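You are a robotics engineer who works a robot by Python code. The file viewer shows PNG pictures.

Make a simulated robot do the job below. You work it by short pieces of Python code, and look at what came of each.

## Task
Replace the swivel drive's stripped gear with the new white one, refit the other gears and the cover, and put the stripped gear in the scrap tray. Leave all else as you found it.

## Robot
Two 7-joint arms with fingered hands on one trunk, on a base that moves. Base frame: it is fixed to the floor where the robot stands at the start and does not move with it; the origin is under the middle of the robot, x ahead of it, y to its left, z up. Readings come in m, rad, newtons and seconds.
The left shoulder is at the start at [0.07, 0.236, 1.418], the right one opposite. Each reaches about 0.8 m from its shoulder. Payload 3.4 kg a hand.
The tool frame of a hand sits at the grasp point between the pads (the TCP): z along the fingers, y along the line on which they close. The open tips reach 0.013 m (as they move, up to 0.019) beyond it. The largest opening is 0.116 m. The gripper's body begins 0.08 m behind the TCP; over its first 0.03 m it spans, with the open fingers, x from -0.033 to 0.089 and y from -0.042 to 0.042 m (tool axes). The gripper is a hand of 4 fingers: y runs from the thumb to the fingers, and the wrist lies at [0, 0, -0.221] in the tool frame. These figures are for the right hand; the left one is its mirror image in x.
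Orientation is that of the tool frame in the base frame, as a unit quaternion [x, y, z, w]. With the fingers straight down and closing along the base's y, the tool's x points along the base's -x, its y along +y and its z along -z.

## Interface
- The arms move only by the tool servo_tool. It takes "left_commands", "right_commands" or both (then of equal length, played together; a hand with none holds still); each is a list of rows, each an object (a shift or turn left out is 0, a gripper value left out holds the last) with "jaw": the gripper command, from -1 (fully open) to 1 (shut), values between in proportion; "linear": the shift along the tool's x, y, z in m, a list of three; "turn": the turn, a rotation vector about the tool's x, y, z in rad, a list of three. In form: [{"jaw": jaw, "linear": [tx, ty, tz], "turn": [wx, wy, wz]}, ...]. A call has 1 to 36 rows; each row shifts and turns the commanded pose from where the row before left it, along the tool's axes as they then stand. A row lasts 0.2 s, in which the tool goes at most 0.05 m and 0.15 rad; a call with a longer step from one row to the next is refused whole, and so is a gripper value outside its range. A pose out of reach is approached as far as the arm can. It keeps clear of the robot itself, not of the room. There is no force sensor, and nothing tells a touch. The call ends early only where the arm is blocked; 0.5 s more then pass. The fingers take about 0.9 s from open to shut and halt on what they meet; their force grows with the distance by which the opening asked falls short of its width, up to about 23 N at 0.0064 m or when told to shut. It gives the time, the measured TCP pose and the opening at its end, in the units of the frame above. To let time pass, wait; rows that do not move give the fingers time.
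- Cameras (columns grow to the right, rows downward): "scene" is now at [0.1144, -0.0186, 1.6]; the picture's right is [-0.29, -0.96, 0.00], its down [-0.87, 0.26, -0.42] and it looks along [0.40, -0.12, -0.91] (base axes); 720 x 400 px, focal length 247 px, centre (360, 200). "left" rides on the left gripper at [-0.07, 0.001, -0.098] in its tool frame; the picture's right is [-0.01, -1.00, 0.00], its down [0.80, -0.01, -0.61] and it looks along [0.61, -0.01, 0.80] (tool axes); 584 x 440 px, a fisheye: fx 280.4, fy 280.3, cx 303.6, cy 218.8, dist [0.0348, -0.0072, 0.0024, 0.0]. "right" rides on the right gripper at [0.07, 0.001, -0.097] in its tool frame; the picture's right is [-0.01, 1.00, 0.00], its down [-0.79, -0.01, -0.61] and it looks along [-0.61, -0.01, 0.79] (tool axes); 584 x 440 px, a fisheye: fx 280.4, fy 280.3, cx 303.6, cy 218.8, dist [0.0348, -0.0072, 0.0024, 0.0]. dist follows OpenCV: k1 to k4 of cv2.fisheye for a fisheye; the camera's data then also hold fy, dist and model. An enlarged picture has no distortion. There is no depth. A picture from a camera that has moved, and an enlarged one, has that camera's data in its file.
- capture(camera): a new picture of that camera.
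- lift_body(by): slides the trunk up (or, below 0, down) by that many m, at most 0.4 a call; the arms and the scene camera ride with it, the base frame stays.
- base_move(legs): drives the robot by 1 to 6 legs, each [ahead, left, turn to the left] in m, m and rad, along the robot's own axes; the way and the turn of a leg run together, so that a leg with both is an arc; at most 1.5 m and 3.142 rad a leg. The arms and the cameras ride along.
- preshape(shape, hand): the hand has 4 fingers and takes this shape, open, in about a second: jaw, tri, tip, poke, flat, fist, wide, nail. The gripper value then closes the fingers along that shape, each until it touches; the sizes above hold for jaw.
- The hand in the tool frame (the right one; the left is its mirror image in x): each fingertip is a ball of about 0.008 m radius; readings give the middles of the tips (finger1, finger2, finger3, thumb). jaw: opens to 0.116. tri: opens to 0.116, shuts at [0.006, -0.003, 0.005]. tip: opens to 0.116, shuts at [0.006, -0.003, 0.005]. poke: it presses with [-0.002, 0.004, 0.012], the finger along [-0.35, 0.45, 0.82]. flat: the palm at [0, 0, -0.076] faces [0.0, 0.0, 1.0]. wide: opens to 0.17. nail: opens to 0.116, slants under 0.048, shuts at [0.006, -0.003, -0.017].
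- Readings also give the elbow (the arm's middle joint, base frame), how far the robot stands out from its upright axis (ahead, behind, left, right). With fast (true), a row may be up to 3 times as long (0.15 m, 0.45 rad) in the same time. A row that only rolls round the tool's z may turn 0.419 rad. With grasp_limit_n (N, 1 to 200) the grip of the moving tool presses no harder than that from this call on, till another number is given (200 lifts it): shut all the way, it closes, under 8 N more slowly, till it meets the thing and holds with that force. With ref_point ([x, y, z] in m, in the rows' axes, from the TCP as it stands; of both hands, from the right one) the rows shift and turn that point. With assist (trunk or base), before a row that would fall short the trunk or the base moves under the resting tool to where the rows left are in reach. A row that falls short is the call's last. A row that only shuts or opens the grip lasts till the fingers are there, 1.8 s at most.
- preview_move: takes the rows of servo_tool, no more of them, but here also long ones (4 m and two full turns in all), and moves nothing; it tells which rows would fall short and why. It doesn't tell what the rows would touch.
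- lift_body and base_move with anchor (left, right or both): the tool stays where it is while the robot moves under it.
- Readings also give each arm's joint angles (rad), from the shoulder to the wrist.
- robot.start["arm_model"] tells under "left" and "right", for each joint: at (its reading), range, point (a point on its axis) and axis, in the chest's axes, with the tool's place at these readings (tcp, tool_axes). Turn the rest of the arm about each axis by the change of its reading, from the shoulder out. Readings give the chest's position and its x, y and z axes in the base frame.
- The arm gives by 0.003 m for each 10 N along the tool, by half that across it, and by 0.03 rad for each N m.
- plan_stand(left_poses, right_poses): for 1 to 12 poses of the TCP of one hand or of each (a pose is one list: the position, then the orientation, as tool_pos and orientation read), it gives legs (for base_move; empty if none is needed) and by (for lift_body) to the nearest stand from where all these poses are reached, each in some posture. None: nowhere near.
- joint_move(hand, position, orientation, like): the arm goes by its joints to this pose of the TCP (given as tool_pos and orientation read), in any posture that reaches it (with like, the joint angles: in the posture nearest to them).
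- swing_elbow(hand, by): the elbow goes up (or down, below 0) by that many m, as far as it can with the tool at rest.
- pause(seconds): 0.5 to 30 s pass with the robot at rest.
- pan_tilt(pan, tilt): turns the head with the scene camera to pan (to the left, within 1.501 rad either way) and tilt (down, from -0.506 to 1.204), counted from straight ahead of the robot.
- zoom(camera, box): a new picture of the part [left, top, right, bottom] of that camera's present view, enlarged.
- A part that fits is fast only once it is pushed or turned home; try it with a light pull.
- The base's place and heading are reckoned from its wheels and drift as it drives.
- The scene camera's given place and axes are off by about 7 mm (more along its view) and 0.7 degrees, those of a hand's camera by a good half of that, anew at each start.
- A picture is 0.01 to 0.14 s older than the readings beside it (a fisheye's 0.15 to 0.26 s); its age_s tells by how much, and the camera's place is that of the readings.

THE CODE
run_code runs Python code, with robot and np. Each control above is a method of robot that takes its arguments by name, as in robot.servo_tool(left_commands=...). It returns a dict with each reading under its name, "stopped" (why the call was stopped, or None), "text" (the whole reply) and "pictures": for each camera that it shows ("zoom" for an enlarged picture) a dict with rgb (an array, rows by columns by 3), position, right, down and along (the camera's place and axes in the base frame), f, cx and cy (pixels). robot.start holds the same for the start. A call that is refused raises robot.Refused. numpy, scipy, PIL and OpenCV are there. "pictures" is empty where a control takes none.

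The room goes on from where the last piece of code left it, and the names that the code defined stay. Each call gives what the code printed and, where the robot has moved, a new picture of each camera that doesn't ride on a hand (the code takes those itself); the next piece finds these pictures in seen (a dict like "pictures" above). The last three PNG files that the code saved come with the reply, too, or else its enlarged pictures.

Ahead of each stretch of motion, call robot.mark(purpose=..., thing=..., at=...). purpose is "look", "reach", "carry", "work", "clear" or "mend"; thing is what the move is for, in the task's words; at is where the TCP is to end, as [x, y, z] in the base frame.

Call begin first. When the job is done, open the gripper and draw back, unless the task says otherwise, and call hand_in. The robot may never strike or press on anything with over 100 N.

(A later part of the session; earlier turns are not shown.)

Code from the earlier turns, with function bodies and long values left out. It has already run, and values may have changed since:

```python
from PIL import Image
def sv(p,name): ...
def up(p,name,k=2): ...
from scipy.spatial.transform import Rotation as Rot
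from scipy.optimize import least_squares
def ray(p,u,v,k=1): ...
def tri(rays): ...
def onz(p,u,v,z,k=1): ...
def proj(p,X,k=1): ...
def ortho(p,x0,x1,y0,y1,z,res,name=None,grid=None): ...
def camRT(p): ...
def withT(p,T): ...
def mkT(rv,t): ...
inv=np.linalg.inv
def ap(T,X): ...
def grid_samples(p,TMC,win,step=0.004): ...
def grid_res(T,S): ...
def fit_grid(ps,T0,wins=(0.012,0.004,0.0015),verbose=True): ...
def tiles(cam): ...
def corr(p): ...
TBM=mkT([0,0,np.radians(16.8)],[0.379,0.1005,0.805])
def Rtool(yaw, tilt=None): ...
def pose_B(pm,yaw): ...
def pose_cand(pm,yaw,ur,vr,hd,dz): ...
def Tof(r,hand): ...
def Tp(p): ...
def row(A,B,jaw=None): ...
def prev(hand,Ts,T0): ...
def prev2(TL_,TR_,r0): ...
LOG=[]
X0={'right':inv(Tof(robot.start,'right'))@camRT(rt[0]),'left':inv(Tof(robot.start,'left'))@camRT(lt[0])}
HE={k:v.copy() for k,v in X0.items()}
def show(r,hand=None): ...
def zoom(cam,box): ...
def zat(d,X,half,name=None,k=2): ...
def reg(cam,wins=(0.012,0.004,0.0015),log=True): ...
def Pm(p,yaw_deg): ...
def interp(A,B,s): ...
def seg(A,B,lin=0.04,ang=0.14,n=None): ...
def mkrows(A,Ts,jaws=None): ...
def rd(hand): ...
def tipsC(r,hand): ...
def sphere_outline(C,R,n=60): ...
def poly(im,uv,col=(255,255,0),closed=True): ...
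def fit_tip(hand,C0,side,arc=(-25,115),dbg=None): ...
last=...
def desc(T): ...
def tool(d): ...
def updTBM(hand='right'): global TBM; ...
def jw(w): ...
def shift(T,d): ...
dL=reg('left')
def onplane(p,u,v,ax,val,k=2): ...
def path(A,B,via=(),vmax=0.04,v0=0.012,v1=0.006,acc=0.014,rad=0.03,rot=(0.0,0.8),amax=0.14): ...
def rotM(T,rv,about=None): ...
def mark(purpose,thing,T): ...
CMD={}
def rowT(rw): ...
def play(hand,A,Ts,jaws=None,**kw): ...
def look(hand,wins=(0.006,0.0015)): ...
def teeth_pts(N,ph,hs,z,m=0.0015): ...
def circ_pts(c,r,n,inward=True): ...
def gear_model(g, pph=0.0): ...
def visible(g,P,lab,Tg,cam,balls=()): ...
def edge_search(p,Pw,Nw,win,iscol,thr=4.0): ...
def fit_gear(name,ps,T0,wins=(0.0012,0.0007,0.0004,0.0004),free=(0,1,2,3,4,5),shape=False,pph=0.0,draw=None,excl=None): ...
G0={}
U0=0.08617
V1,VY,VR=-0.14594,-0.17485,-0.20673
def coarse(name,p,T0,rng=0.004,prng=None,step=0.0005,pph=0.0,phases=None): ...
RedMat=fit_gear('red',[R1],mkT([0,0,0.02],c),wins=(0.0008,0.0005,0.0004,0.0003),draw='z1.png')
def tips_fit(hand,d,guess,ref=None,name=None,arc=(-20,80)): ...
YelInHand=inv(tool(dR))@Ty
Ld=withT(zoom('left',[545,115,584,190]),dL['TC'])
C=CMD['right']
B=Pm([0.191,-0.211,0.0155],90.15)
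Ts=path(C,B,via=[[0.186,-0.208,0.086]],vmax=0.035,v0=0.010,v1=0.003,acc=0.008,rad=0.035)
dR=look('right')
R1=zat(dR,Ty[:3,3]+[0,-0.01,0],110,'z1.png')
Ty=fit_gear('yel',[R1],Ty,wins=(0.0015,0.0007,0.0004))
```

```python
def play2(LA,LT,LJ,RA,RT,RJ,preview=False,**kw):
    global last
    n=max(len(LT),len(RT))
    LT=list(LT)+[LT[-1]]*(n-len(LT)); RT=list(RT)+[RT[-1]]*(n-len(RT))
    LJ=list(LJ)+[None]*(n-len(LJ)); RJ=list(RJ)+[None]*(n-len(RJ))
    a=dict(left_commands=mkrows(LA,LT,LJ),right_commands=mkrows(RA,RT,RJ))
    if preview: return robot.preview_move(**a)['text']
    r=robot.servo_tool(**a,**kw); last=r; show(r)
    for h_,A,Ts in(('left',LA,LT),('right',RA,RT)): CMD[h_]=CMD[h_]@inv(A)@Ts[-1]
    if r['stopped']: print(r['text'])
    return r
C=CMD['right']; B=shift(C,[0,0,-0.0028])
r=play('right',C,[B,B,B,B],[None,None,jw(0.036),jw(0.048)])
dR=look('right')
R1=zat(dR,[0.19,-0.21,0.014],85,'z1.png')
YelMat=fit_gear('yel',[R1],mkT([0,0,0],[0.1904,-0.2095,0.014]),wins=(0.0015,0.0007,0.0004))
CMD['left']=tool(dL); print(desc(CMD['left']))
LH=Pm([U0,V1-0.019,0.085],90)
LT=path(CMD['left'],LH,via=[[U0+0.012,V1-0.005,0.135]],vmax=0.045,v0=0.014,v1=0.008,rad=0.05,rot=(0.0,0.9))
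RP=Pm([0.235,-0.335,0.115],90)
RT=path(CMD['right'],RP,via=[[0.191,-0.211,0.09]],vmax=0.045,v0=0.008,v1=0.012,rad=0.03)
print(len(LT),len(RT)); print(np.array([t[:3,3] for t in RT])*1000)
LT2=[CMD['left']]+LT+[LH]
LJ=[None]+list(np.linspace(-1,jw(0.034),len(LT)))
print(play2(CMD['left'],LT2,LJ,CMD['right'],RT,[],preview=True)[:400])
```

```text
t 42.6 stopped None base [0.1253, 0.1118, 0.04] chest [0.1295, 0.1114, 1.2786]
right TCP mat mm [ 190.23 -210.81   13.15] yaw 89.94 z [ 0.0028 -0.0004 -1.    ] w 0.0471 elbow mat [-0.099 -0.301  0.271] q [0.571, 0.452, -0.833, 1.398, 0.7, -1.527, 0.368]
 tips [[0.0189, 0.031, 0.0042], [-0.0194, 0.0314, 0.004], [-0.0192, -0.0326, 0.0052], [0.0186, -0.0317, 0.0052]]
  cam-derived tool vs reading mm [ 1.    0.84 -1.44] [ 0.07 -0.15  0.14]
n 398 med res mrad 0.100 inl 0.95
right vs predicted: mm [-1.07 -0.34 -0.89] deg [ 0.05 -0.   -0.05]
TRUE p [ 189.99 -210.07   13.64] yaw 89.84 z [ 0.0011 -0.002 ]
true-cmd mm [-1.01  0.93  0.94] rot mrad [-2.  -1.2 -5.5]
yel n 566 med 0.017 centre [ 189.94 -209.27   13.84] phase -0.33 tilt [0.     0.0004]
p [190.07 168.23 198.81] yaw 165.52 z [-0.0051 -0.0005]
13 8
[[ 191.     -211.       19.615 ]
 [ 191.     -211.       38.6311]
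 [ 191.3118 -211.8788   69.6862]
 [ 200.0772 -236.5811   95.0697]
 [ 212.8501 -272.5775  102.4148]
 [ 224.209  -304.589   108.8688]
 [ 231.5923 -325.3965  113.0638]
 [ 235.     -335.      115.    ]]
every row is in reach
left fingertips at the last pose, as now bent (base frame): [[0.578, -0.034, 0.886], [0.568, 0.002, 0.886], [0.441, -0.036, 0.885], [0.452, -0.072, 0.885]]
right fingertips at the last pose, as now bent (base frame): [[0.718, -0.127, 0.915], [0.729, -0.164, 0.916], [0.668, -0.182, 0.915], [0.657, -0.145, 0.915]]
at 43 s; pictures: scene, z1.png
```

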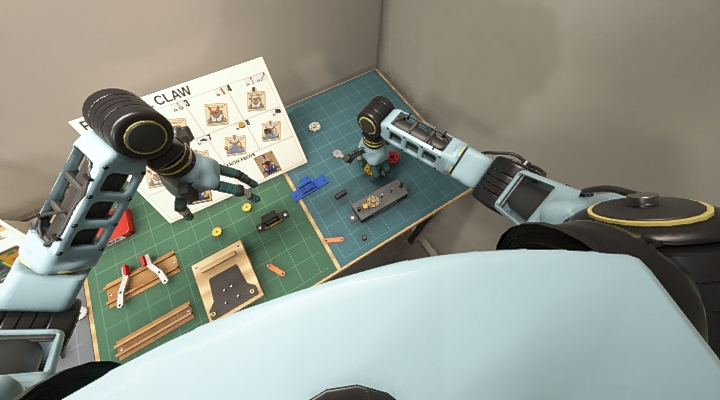

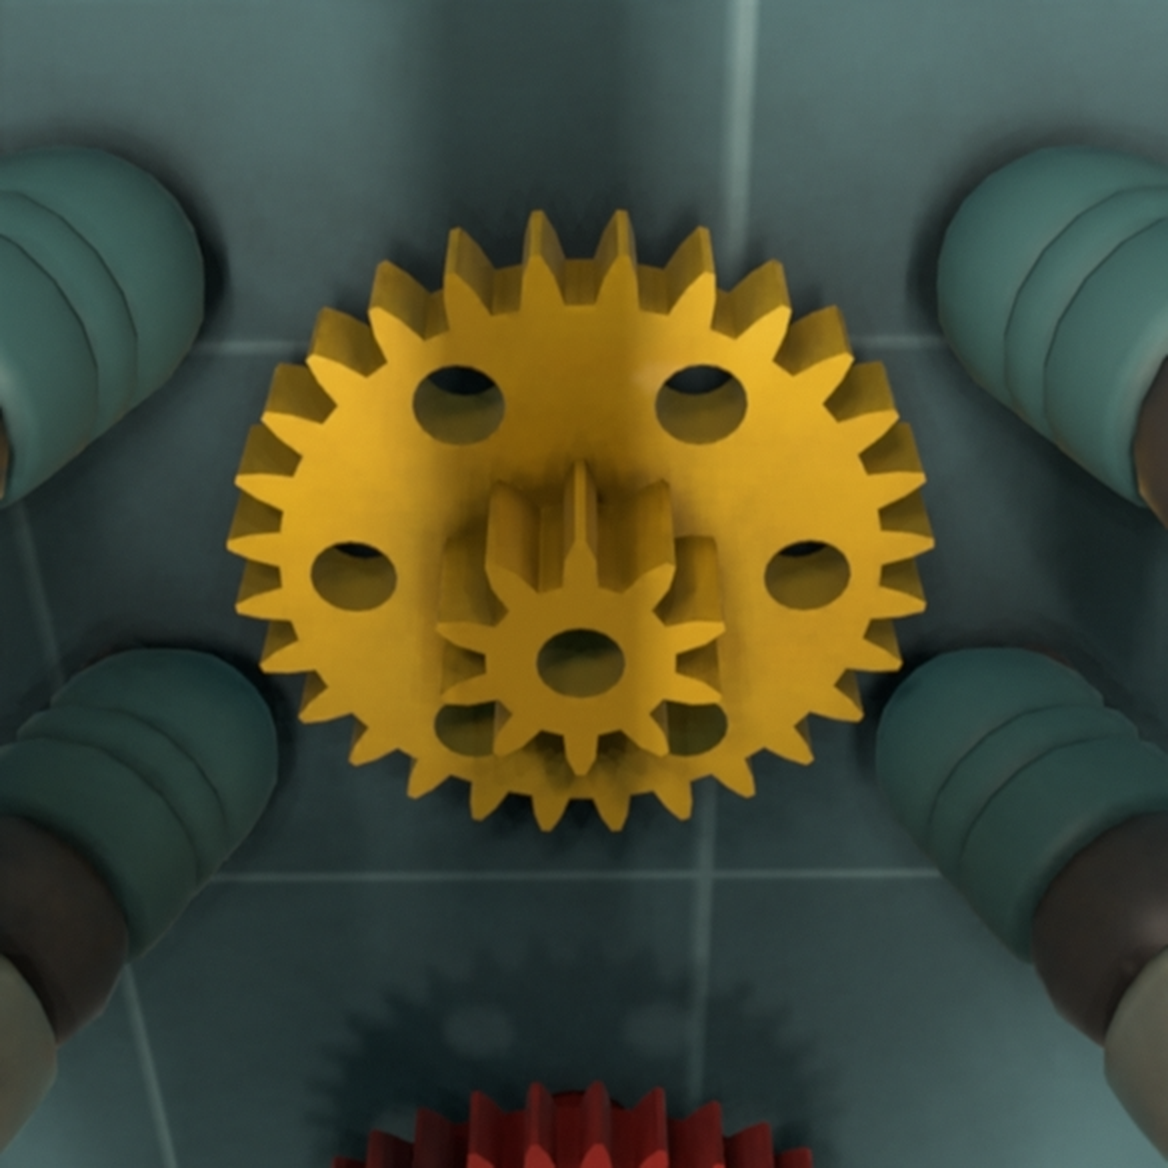

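```python
mark('reach','stripped gear',Pm([U0,V1-0.019,0.0487],90))
r=play2(CMD['left'],LT2,LJ,CMD['right'],RT,[],grasp_limit_n=5)
dL=look('left',wins=(0.012,0.004,0.0015))
sv(dL['p'],'z1.png')
dbg=[];TFl=[]
for i,Cc in enumerate(tipsC(last,'left')):
    a,al,D,e=fit_tip('left',Cc,np.sign(Cc[0]),arc=(-30,75),dbg=dbg); TFl.append((a,al))
    print(i,'tool frame mm',ap(HE['left'],a*0.0079/np.sin(al))*1000,'res',e)
print(last['left_fingertips'])
Image.fromarray(np.vstack([np.hstack(dbg[:2]),np.hstack(dbg[2:])])).save('z2.png')
L1=zat(dL,[U0,V1,0.04],90,'z3.png')
```

```text
t 47.0 stopped None base [0.1253, 0.1118, 0.04] chest [0.1297, 0.1096, 1.2772]
left TCP mat mm [  92.16 -168.77   86.35] yaw 89.94 z [ 0.0032  0.0024 -1.    ] w 0.0343 elbow mat [0.074 0.141 0.34 ] q [1.016, -0.286, -1.496, 1.073, 0.988, -1.515, 1.607]
right TCP mat mm [ 234.97 -336.28  115.75] yaw 89.94 z [ 0.0028 -0.0004 -1.    ] w 0.0474 elbow mat [-0.073 -0.337  0.325] q [0.819, 0.557, -0.698, 1.222, 0.845, -1.676, 0.089]
  cam-derived tool vs reading mm [1.03 1.34 0.4 ] [ 0.06 -0.02  0.07]
n 328 med res mrad 0.130 inl 1.00
left vs predicted: mm [-0.36  7.58 -0.93] deg [-0.17  0.06 -0.07]
TRUE p [  93.01 -159.88   85.23] yaw 89.96 z [0.0019 0.005 ]
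true-cmd mm [6.84 5.06 0.23] rot mrad [ 5.  -1.9 -0.7]
0 tool frame mm [10.4209 33.8772 65.3334] res 1.2370520724803227
1 tool frame mm [47.5336 28.0543 36.8117] res 0.6618193993027411
2 tool frame mm [-35.3284 -14.9586 -55.8516] res 2.4249543747548588
3 tool frame mm [ -9.4943 -26.424   20.9258] res 0.9730657629893024
[[-0.0185, 0.025, 0.0056], [0.0187, 0.0242, 0.005], [0.0194, -0.0252, 0.0053], [-0.0187, -0.0258, 0.0038]]
at 47 s; pictures: scene, z1.png, z2.png, z3.png
```

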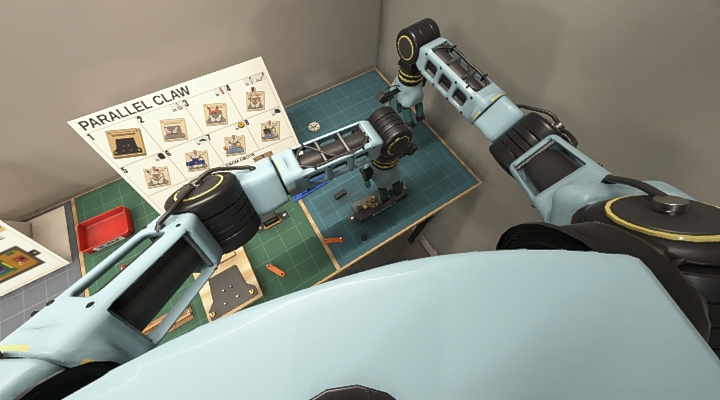

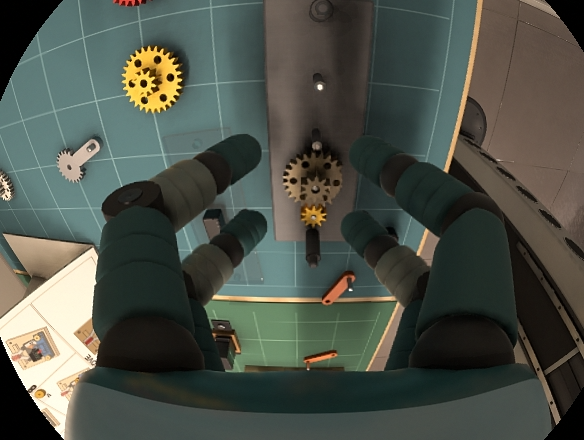

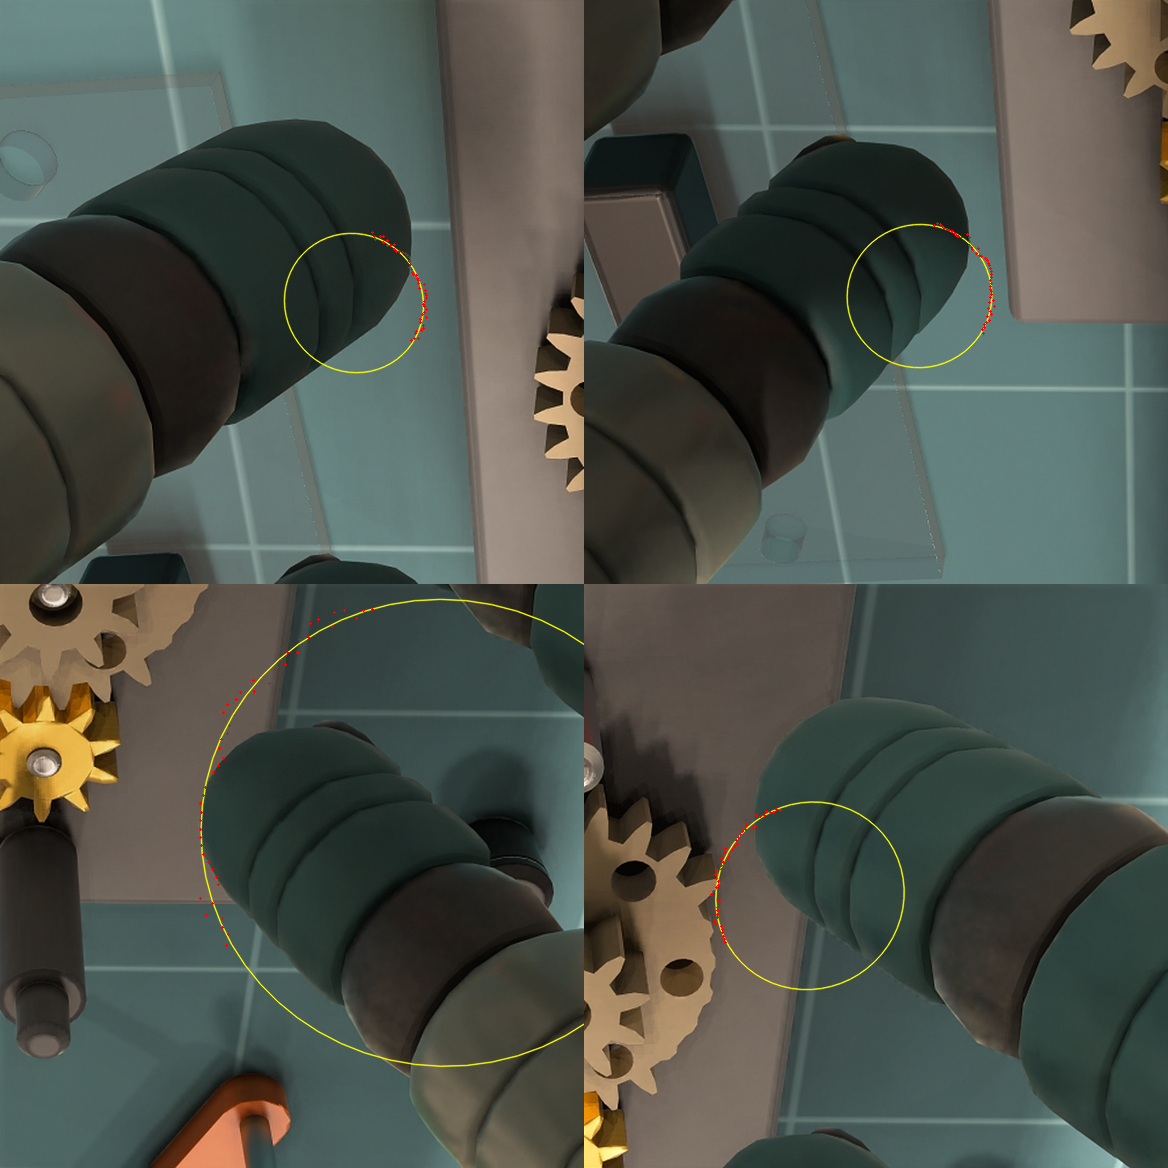

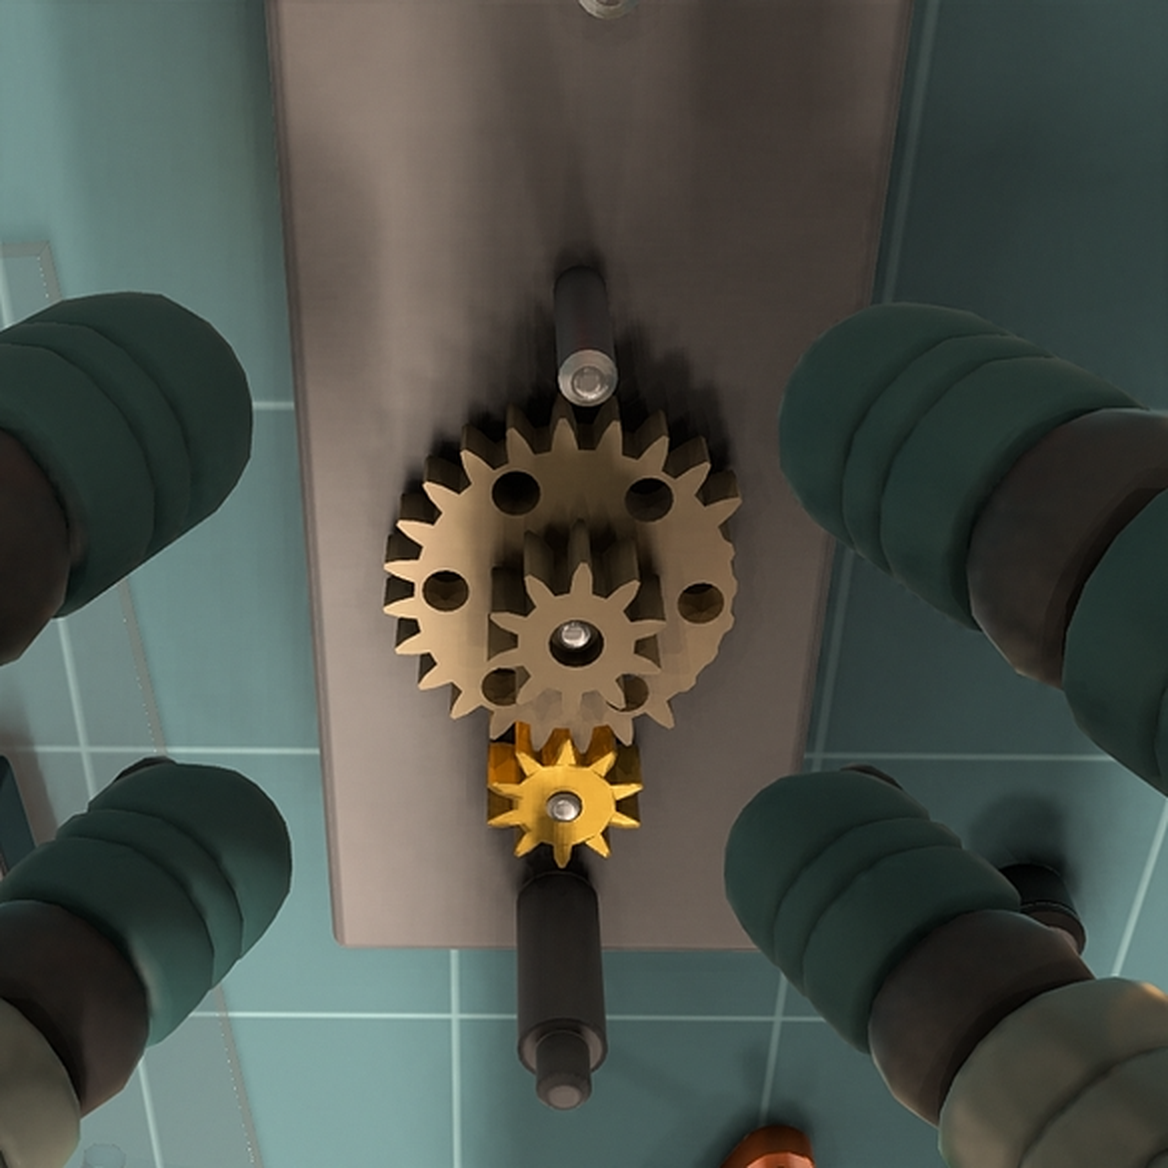

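```python
L1c=withT(L1,np.eye(4)); dbg=[];Xs=[]
for i,(uv,dist) in enumerate(zip([(125,415),(188,868),(828,876),(906,425)],[0.117,0.137,0.137,0.117])):
    o,d=ray(L1c,*uv,2); Cc=d*dist
    a,al,D,e=fit_tip('left',Cc,np.sign(Cc[0]),arc=(-30,75),dbg=dbg); Xs.append((a,al))
    print(i,'tool0 mm',ap(X0['left'],a*0.0079/np.sin(al))*1000,'res',e)
Image.fromarray(np.vstack([np.hstack(dbg[:2]),np.hstack(dbg[2:])])).save('z2.png')
dRs=[]
for d in LOG:
    if d['hand']=='left':
        g=(d['TC']@inv(X0['left']))[:3,:3]
        for T in (d['T'],d.get('Tr',d['T'])): dRs.append(Rot.from_matrix(g.T@(inv(TBM)@T)[:3,:3]).as_rotvec())
        print('grid',desc(d['TC']@inv(X0['left'])),'| read',desc(inv(TBM)@d.get('Tr',d['T'])),'| cam',desc(inv(TBM)@d['T']))
dRs=np.array(dRs); print(dRs.mean(0),dRs.std(0))
Rn=mkT(dRs.mean(0),[0,0,0]); H1=inv(Rn)@X0['left']
dirs=np.array([H1[:3,:3]@a for a,al in Xs])
def f(x):
    o=x[:3]; w=x[3]; P=np.array([[-0.019,w,0.0047],[0.019,w,0.0047],[0.019,-w,0.0047],[-0.019,-w,0.0047]])
    return np.r_[np.cross(P-o,dirs).ravel()*1000,(w-0.0251)*1000*0.7,[(np.linalg.norm(P[i]-o)-0.0079/np.sin(Xs[i][1]))*1000*0.1 for i in range(4)]]
s=least_squares(f,np.r_[H1[:3,3],0.025]); print(s.x*1000,s.fun)
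H1[:3,3]=s.x[:3]; HE['left']=H1
for d in LOG:
    if d['hand']=='left' and d['stand']==1: print(desc(tool(d)))
Tg1=fit_gear('g1',[L1],G0['g1']@mkT([0,0,-0.03],[0,0,0]))
```

```text
0 tool0 mm [-25.2286  24.7057   3.2726] res 0.273564437904536
1 tool0 mm [12.2331 24.7145  3.3845] res 0.1605229333591536
2 tool0 mm [ 12.4339 -25.4279   3.3381] res 0.18291230738786898
3 tool0 mm [-25.7065 -25.3852   1.3011] res 0.2989597582383069
grid p [ 40.59  81.09 199.61] yaw 163.35 z [-0.0037  0.0008] | read p [ 48.3   76.99 201.25] yaw 163.36 z [-0.0019  0.0006] | cam p [ 48.3   76.99 201.25] yaw 163.36 z [-0.0019  0.0006]
grid p [188.95 167.94 199.26] yaw 165.53 z [-0.0041 -0.0003] | read p [197.51 164.83 202.05] yaw 165.42 z [-0.0019  0.0005] | cam p [198.12 163.68 199.76] yaw 165.50 z [-0.0032  0.0021]
grid p [190.07 168.23 198.81] yaw 165.52 z [-0.0051 -0.0005] | read p [196.71 164.24 200.45] yaw 165.42 z [-0.0019  0.0005] | cam p [198.35 164.09 199.76] yaw 165.51 z [-0.0033  0.0017]
grid p [  93.01 -159.88   85.23] yaw 89.96 z [0.0019 0.005 ] | read p [  92.16 -168.77   86.35] yaw 89.94 z [0.0032 0.0024] | cam p [  93.5  -167.74   85.96] yaw 89.87 z [0.0021 0.0021]
[-0.0013 -0.0019  0.0007] [0.0009 0.0008 0.0008]
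[-64.5975   1.3521 -97.6114  25.3269] [-0.0211 -0.017   0.0134  0.0031 -0.2662  0.0598 -0.1336 -0.0703  0.0908  0.2414  0.337  -0.0197  0.1589  0.0735  0.1023  0.1046  0.2817]
p [194.53 166.   199.95] yaw 165.49 z [-0.0019  0.0005]
p [195.66 166.29 199.49] yaw 165.48 z [-0.003   0.0003]
p [  92.52 -165.77   85.9 ] yaw 89.92 z [0.0032 0.0031]
g1 n 430 med 0.029 centre [  86.01 -145.64   36.65] phase -2.57 tilt [0.0005 0.0004]
at 47 s; pictures: z2.png
```

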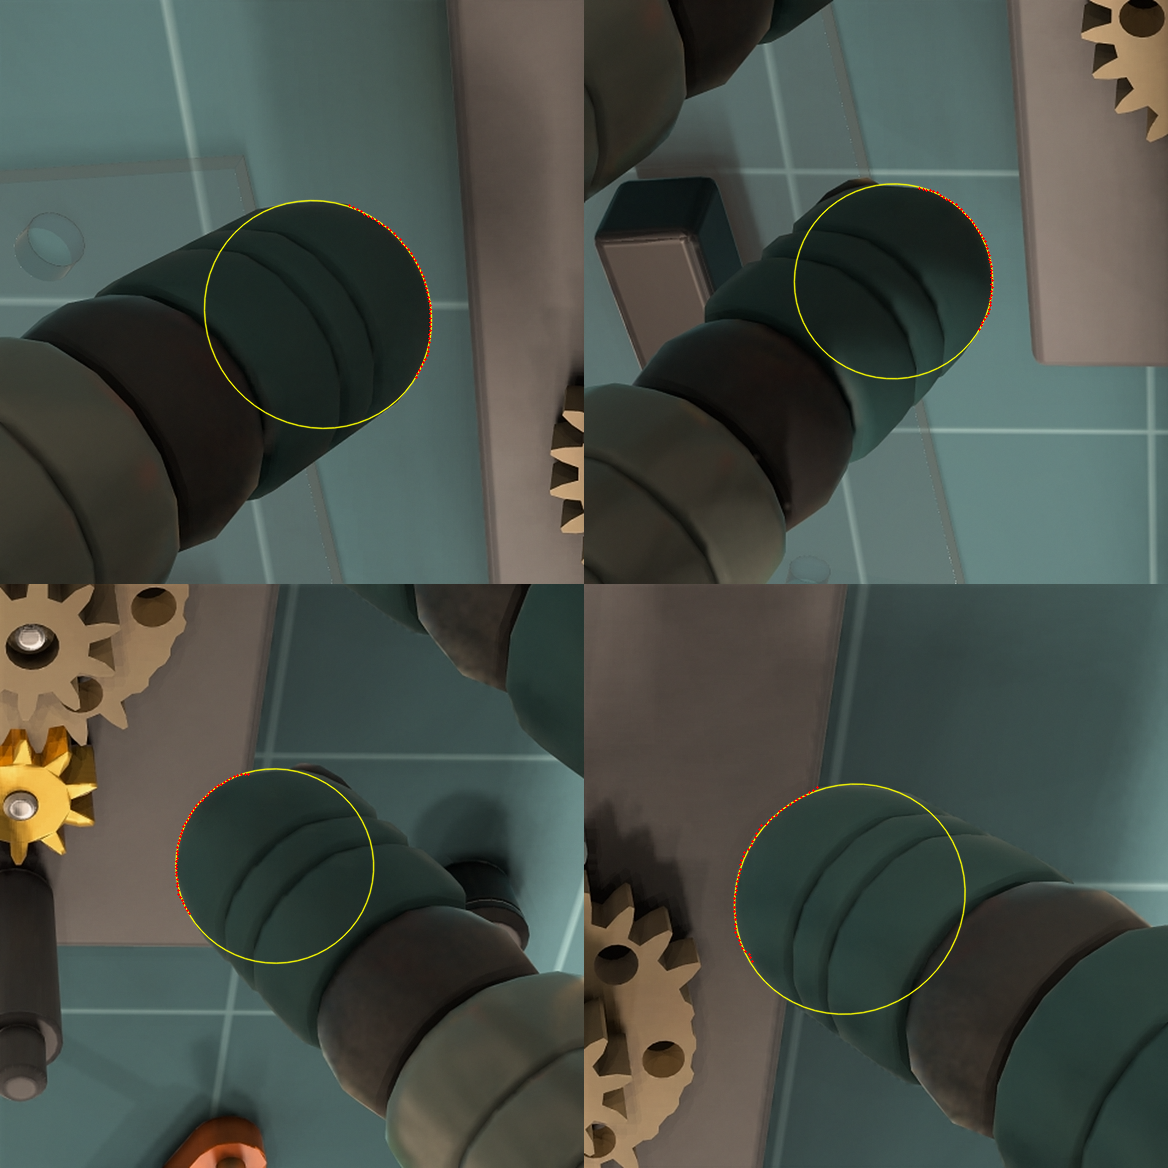

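```python
T=tool(dL); CMD['left']=T.copy(); B=Pm([0.0861,-0.1647,0.0490],90)
Ts=path(T,B,via=[[0.0863,-0.1647,0.068]],v0=0.012,v1=0.003,acc=0.006,rad=0.01)
js=[jw(0.029),jw(0.025)]+[None]*(len(Ts))
r=play('left',T,Ts+[B,B],js)
dL=look('left')
L1=zat(dL,[U0,V1-0.012,0.042],100,'z1.png')
Tg1=fit_gear('g1',[L1],Tg1); print(desc(inv(tool(dL))@Tg1))
```

```text
t 48.3 stopped None base [0.1253, 0.1118, 0.04] chest [0.1296, 0.1094, 1.2772]
left TCP mat mm [  86.43 -167.68   50.75] yaw 89.94 z [ 0.0032  0.0024 -1.    ] w 0.024 elbow mat [0.063 0.131 0.329] q [0.953, -0.311, -1.534, 0.993, 0.948, -1.442, 1.585]
 tips [[-0.0198, 0.0197, 0.0047], [0.0183, 0.0194, 0.0054], [0.0194, -0.0202, 0.0038], [-0.0188, -0.0196, 0.0053]]
  cam-derived tool vs reading mm [0.66 0.66 1.55] [0.08 0.02 0.07]
n 297 med res mrad 0.164 inl 1.00
left vs predicted: mm [-1.33  2.18  2.24] deg [-0.08  0.01 -0.03]
TRUE p [  85.76 -164.69   51.54] yaw 89.89 z [0.0021 0.0043]
true-cmd mm [-0.34  0.01  2.54] rot mrad [ 4.3 -2.1 -1.9]
g1 n 367 med 0.029 centre [  86.08 -145.7    36.81] phase -2.53 tilt [0.0027 0.002 ]
p [18.93  0.25 14.81] yaw 92.43 z [0.0063 0.0047]
at 48 s; pictures: scene, z1.png
```

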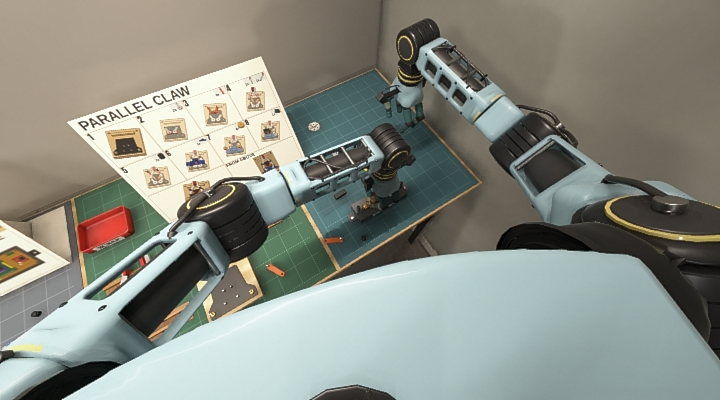

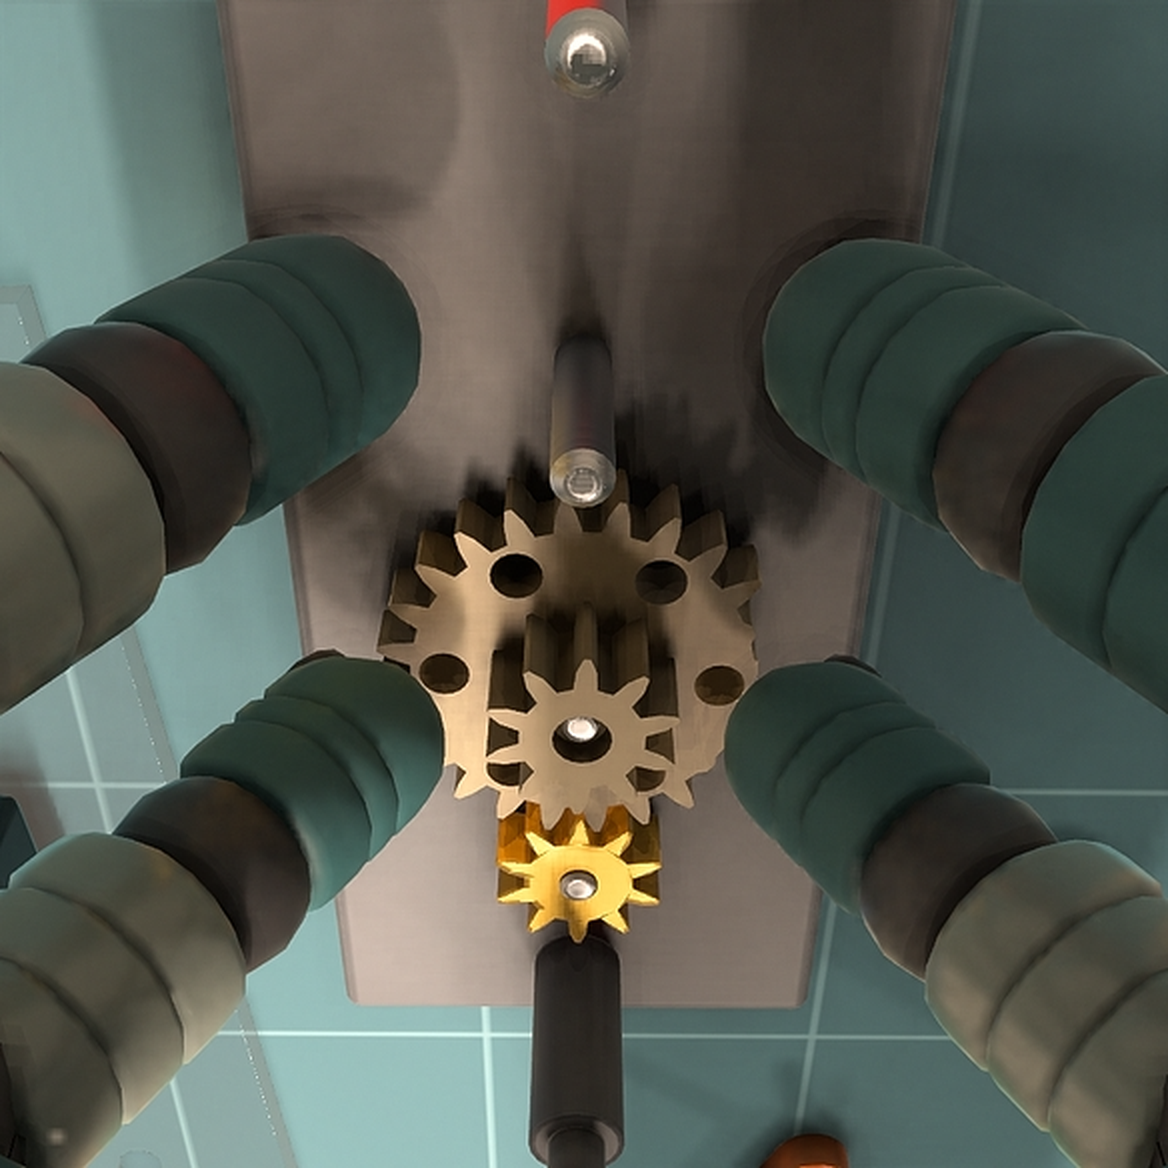

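```python
C=CMD['left']; B=shift(C,[0.0002,0,-0.002])
r=play('left',C,[B,B,B,B,B],[None,None,1.0,None,None],grasp_limit_n=5)
dL=look('left')
L1=zat(dL,[U0,V1-0.012,0.042],100,'z1.png')
Tg1=fit_gear('g1',[L1],Tg1); G1InHand=inv(tool(dL))@Tg1; print(desc(G1InHand))
```

```text
t 50.6 stopped None base [0.1253, 0.1118, 0.04] chest [0.1295, 0.1094, 1.2772]
left TCP mat mm [  86.19 -168.13   48.55] yaw 89.94 z [ 0.0032  0.0024 -1.    ] w 0.0056 elbow mat [0.063 0.133 0.327] q [0.949, -0.312, -1.536, 0.984, 0.946, -1.435, 1.583]
 tips [[-0.0191, 0.0046, 0.0047], [0.0195, 0.0187, 0.0047], [0.0196, -0.0144, 0.0048], [-0.0192, -0.0066, 0.004]]
  cam-derived tool vs reading mm [ 1.93 -0.24  2.02] [ 0.16 -0.03  0.06]
n 335 med res mrad 0.144 inl 1.00
left vs predicted: mm [-0.7   1.05  1.2 ] deg [-0.07 -0.08 -0.08]
TRUE p [  85.43 -165.03   47.82] yaw 89.89 z [0.0024 0.0031]
true-cmd mm [-0.87 -0.33  0.82] rot mrad [ 3.1 -2.4 -1.9]
g1 n 250 med 0.028 centre [  86.26 -146.1    37.04] phase -0.98 tilt [0.0181 0.0003]
p [18.9   0.77 10.84] yaw 90.88 z [0.0034 0.0204]
at 51 s; pictures: scene, z1.png
```

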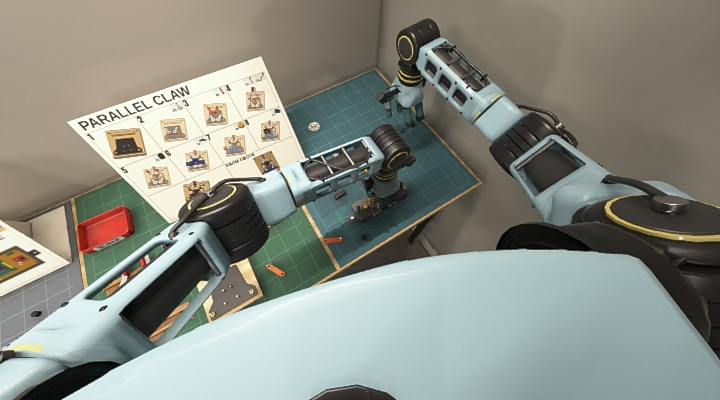

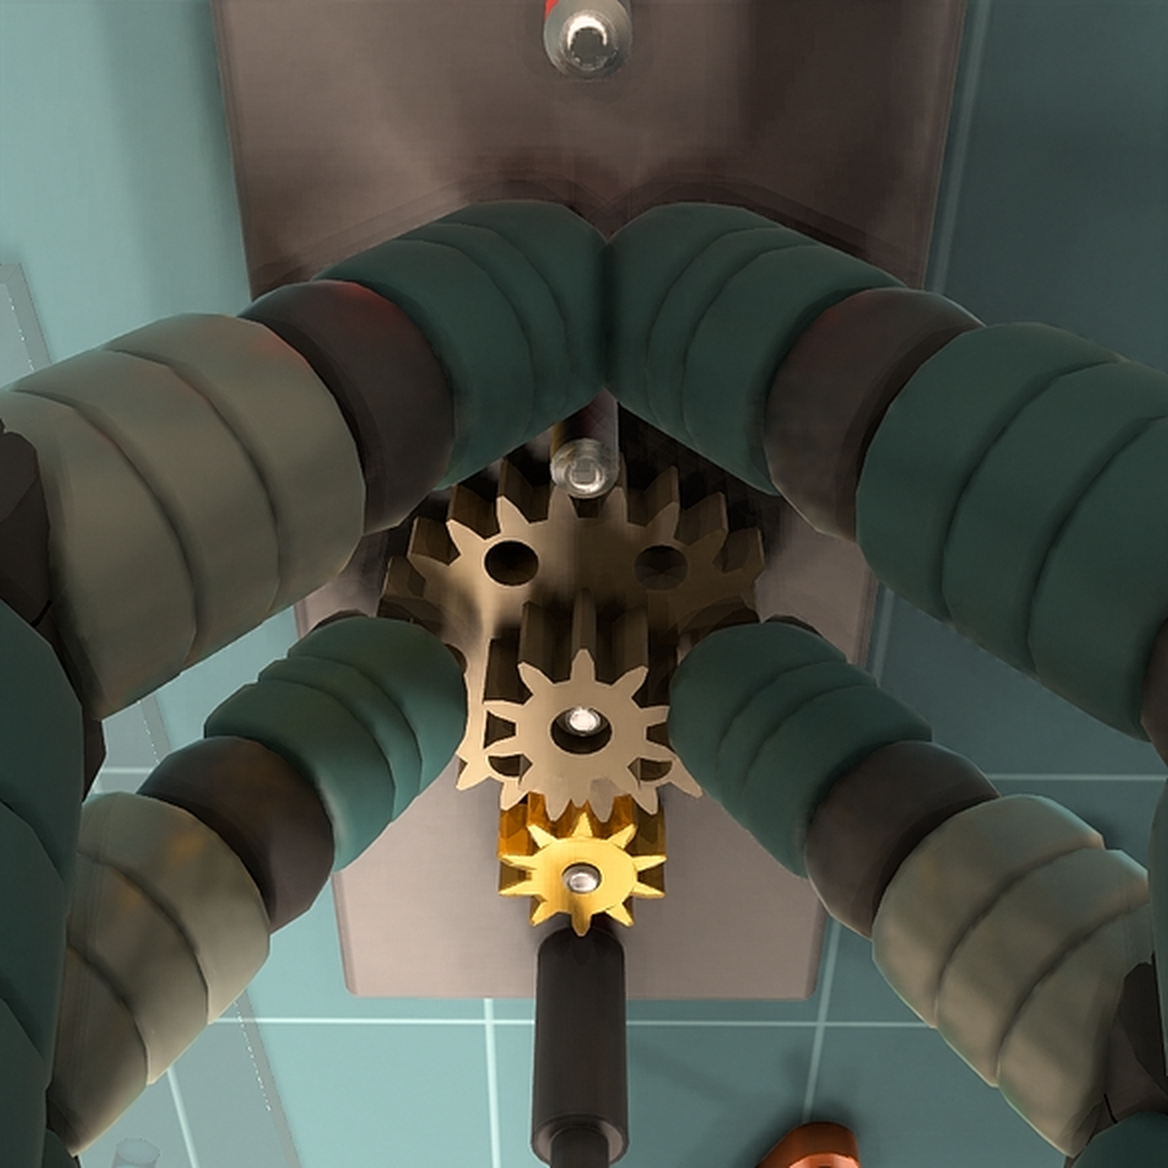

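```python
C=CMD['left']; B=shift(C,[0.0005,0,0.0014])
r=play('left',C,[B,B,B,B])
dL=look('left')
L1=zat(dL,[U0,V1-0.012,0.042],100,'z1.png')
Tg1=fit_gear('g1',[L1],Tg1); G1InHand=inv(tool(dL))@Tg1; print(desc(G1InHand))
```

```text
t 51.5 stopped None base [0.1253, 0.1118, 0.04] chest [0.1294, 0.1094, 1.2772]
left TCP mat mm [  85.45 -167.81   50.45] yaw 89.94 z [ 0.0032  0.0024 -1.    ] w 0.0051 elbow mat [0.064 0.134 0.328] q [0.951, -0.312, -1.534, 0.988, 0.946, -1.438, 1.583]
 tips [[-0.0191, 0.0046, 0.0047], [0.02, 0.0184, 0.0048], [0.0185, -0.0149, 0.0045], [-0.0192, -0.0066, 0.004]]
  cam-derived tool vs reading mm [-0.14  0.39  1.66] [0.09 0.01 0.06]
n 319 med res mrad 0.127 inl 1.00
left vs predicted: mm [-0.13  2.95  0.22] deg [-0.02 -0.01 -0.04]
TRUE p [  85.75 -164.95   49.03] yaw 89.90 z [0.0022 0.003 ]
true-cmd mm [-1.05 -0.25  0.63] rot mrad [ 3.  -2.2 -1.7]
g1 n 244 med 0.026 centre [  86.4  -145.94   38.05] phase -0.99 tilt [ 0.0126 -0.0003]
p [18.98  0.6  11.04] yaw 90.90 z [0.0027 0.0148]
at 52 s; pictures: scene, z1.png
```

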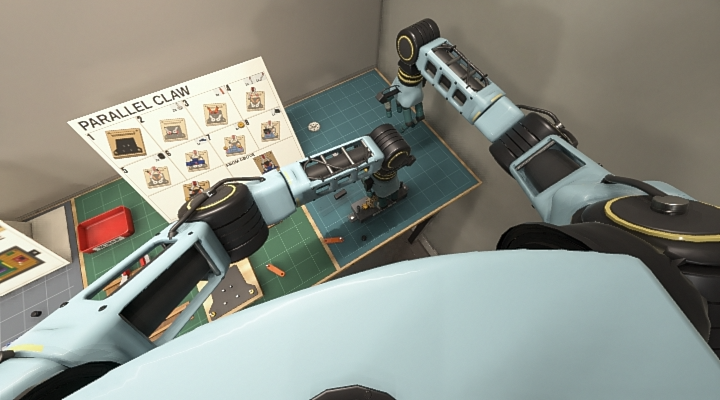

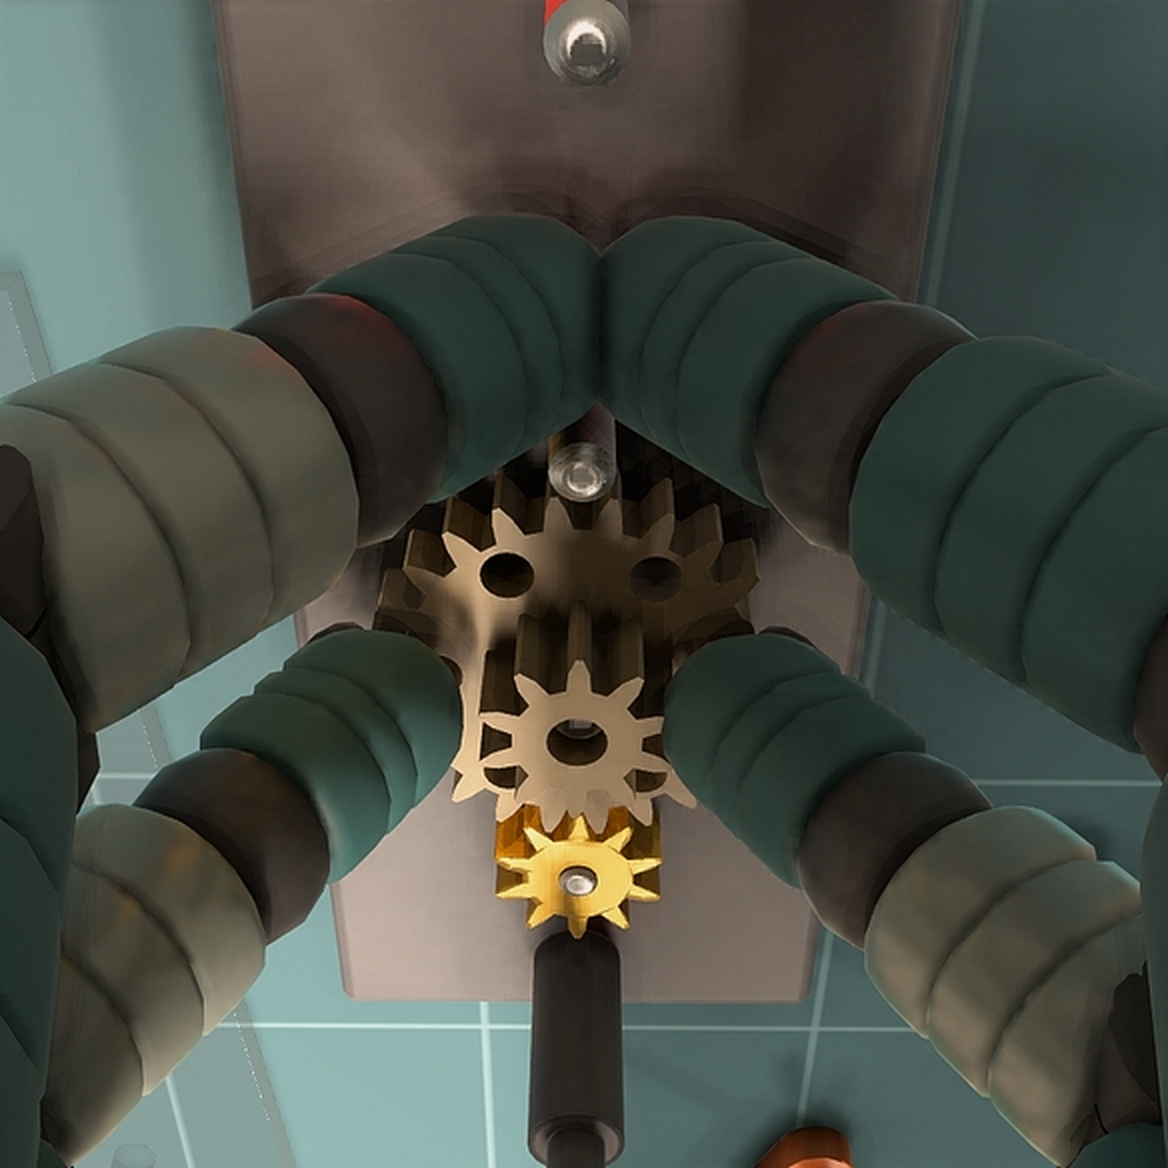

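```python
C=CMD['left']; U=shift(C,[0.0003,0,0.0013]); B=shift(C,[0.0003,0,0.0])
mark('mend','stripped gear',B)
r=play('left',C,[C,U,U,U,U,B,B,B,B],[jw(0.0225),None,None,jw(0.018),None,None,1.0,None,None],grasp_limit_n=5)
dL=look('left')
L1=zat(dL,[U0,V1-0.012,0.042],100,'z1.png')
Tg1=fit_gear('g1',[L1],shift(Tg1,[0,0,-0.001]),wins=(0.0015,0.0008,0.0004)); G1InHand=inv(tool(dL))@Tg1; print(desc(G1InHand))
```

```text
t 55.6 stopped None base [0.1253, 0.1118, 0.04] chest [0.1294, 0.1095, 1.2772]
left TCP mat mm [  87.16 -167.69   50.05] yaw 89.94 z [ 0.0032  0.0024 -1.    ] w 0.0019 elbow mat [0.064 0.132 0.33 ] q [0.953, -0.311, -1.532, 0.986, 0.948, -1.438, 1.58]
 tips [[-0.0191, 0.0057, 0.0053], [0.0191, 0.0138, 0.0034], [0.018, -0.0143, 0.004], [-0.0181, -0.0047, 0.0048]]
  cam-derived tool vs reading mm [1.12 0.27 0.95] [0.03 0.02 0.1 ]
n 317 med res mrad 0.143 inl 1.00
left vs predicted: mm [-0.42  1.83  0.12] deg [-0.03  0.05 -0.03]
TRUE p [  86.93 -164.7    49.26] yaw 89.90 z [0.0023 0.0033]
true-cmd mm [-0.17  0.    0.86] rot mrad [ 3.3 -2.3 -1.8]
g1 n 186 med 0.031 centre [  86.47 -146.01   36.96] phase 3.00 tilt [ 0.005  -0.0019]
p [18.65 -0.52 12.37] yaw 86.90 z [0.0014 0.0072]
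at 56 s; pictures: scene, z1.png
```

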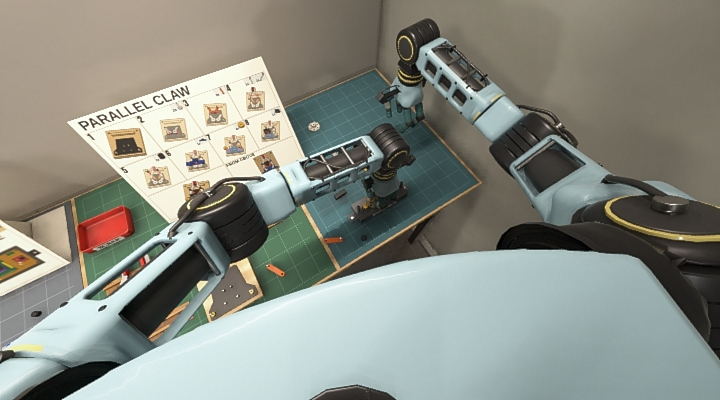

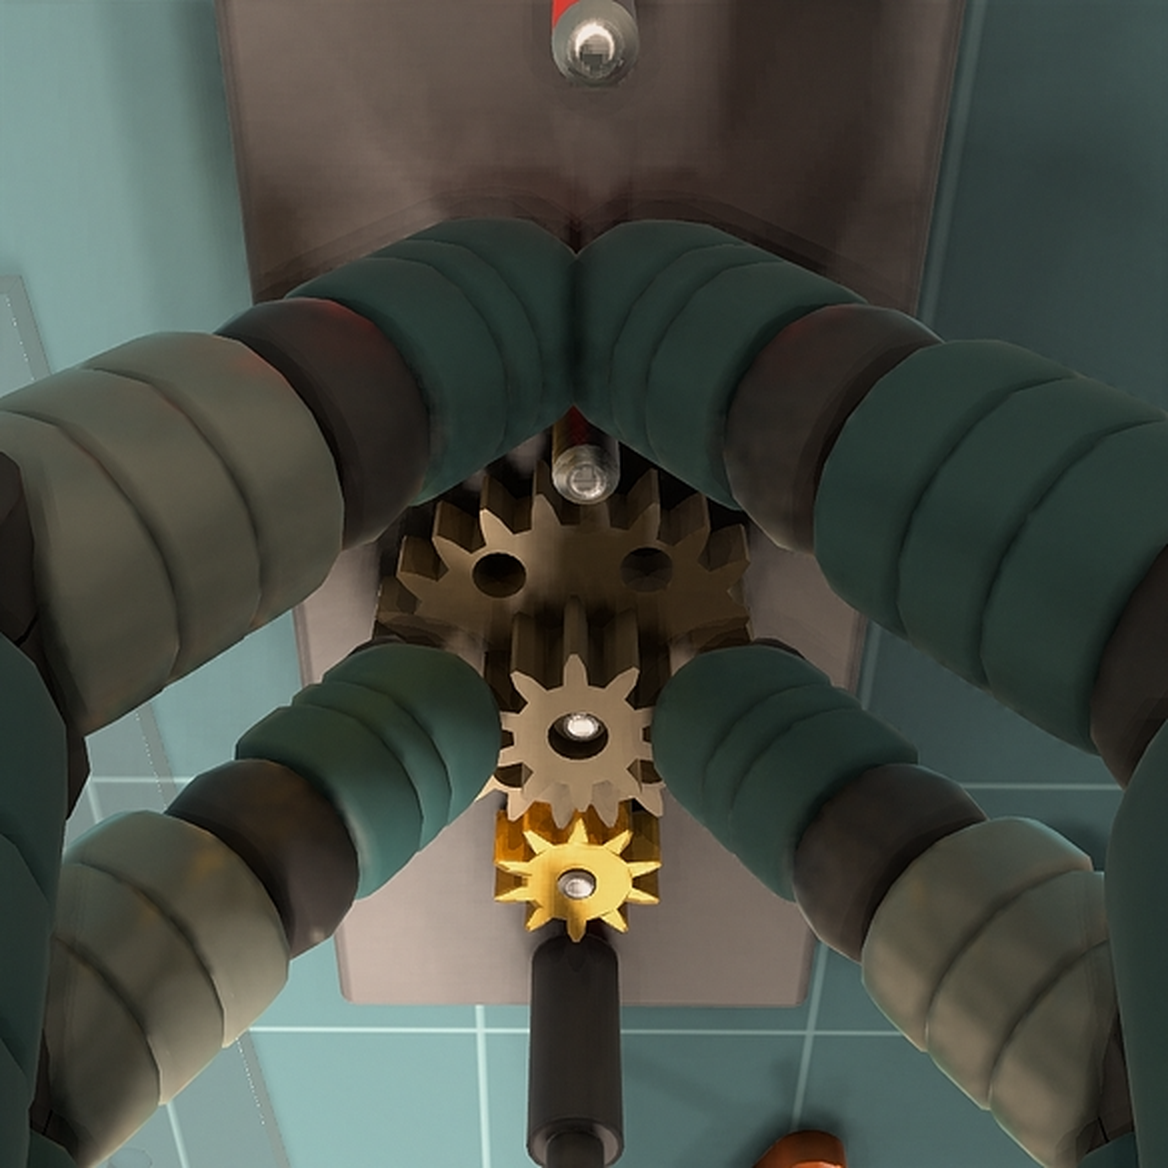

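```python
C=CMD['left']
Ts=[shift(C,[-0.0004,0,z]) for z in (0.002,0.005,0.009,0.012)]
mark('work','stripped gear',shift(C,[0,0,0.04]))
r=play('left',C,Ts+[Ts[-1]])
dL=look('left')
Tg1=tool(dL)@G1InHand
L1=zat(dL,Tg1[:3,3]+[0,-0.005,0],80,'z1.png')
Tg1=fit_gear('g1',[L1],Tg1,wins=(0.0015,0.0008,0.0004)); G1InHand=inv(tool(dL))@Tg1; print(desc(G1InHand))
```

```text
t 57.2 stopped None base [0.1253, 0.1118, 0.04] chest [0.1296, 0.1093, 1.2771]
left TCP mat mm [  87.41 -169.64   62.65] yaw 89.78 z [ 0.0028 -0.0004 -1.    ] w 0.0 elbow mat [0.072 0.132 0.334] q [0.984, -0.302, -1.538, 1.023, 0.977, -1.457, 1.602]
 tips [[-0.0197, 0.0073, 0.005], [0.0188, 0.0077, 0.0021], [0.0185, -0.0076, 0.0025], [-0.0181, -0.0047, 0.0048]]
  cam-derived tool vs reading mm [0.61 0.19 1.99] [ 0.03  0.07 -0.11]
n 341 med res mrad 0.118 inl 1.00
left vs predicted: mm [-1.07  2.9   1.23] deg [-0.06 -0.07 -0.02]
TRUE p [  86.68 -166.03   61.96] yaw 89.87 z [0.0035 0.0019]
true-cmd mm [-0.02 -1.33  1.56] rot mrad [ 1.9 -3.5 -2.3]
g1 n 73 med 0.076 centre [  86.22 -143.53   44.67] phase 4.03 tilt [0.0035 0.0217]
p [22.47 -0.57 17.34] yaw 85.84 z [0.0236 0.0069]
at 57 s; pictures: scene, z1.png
```

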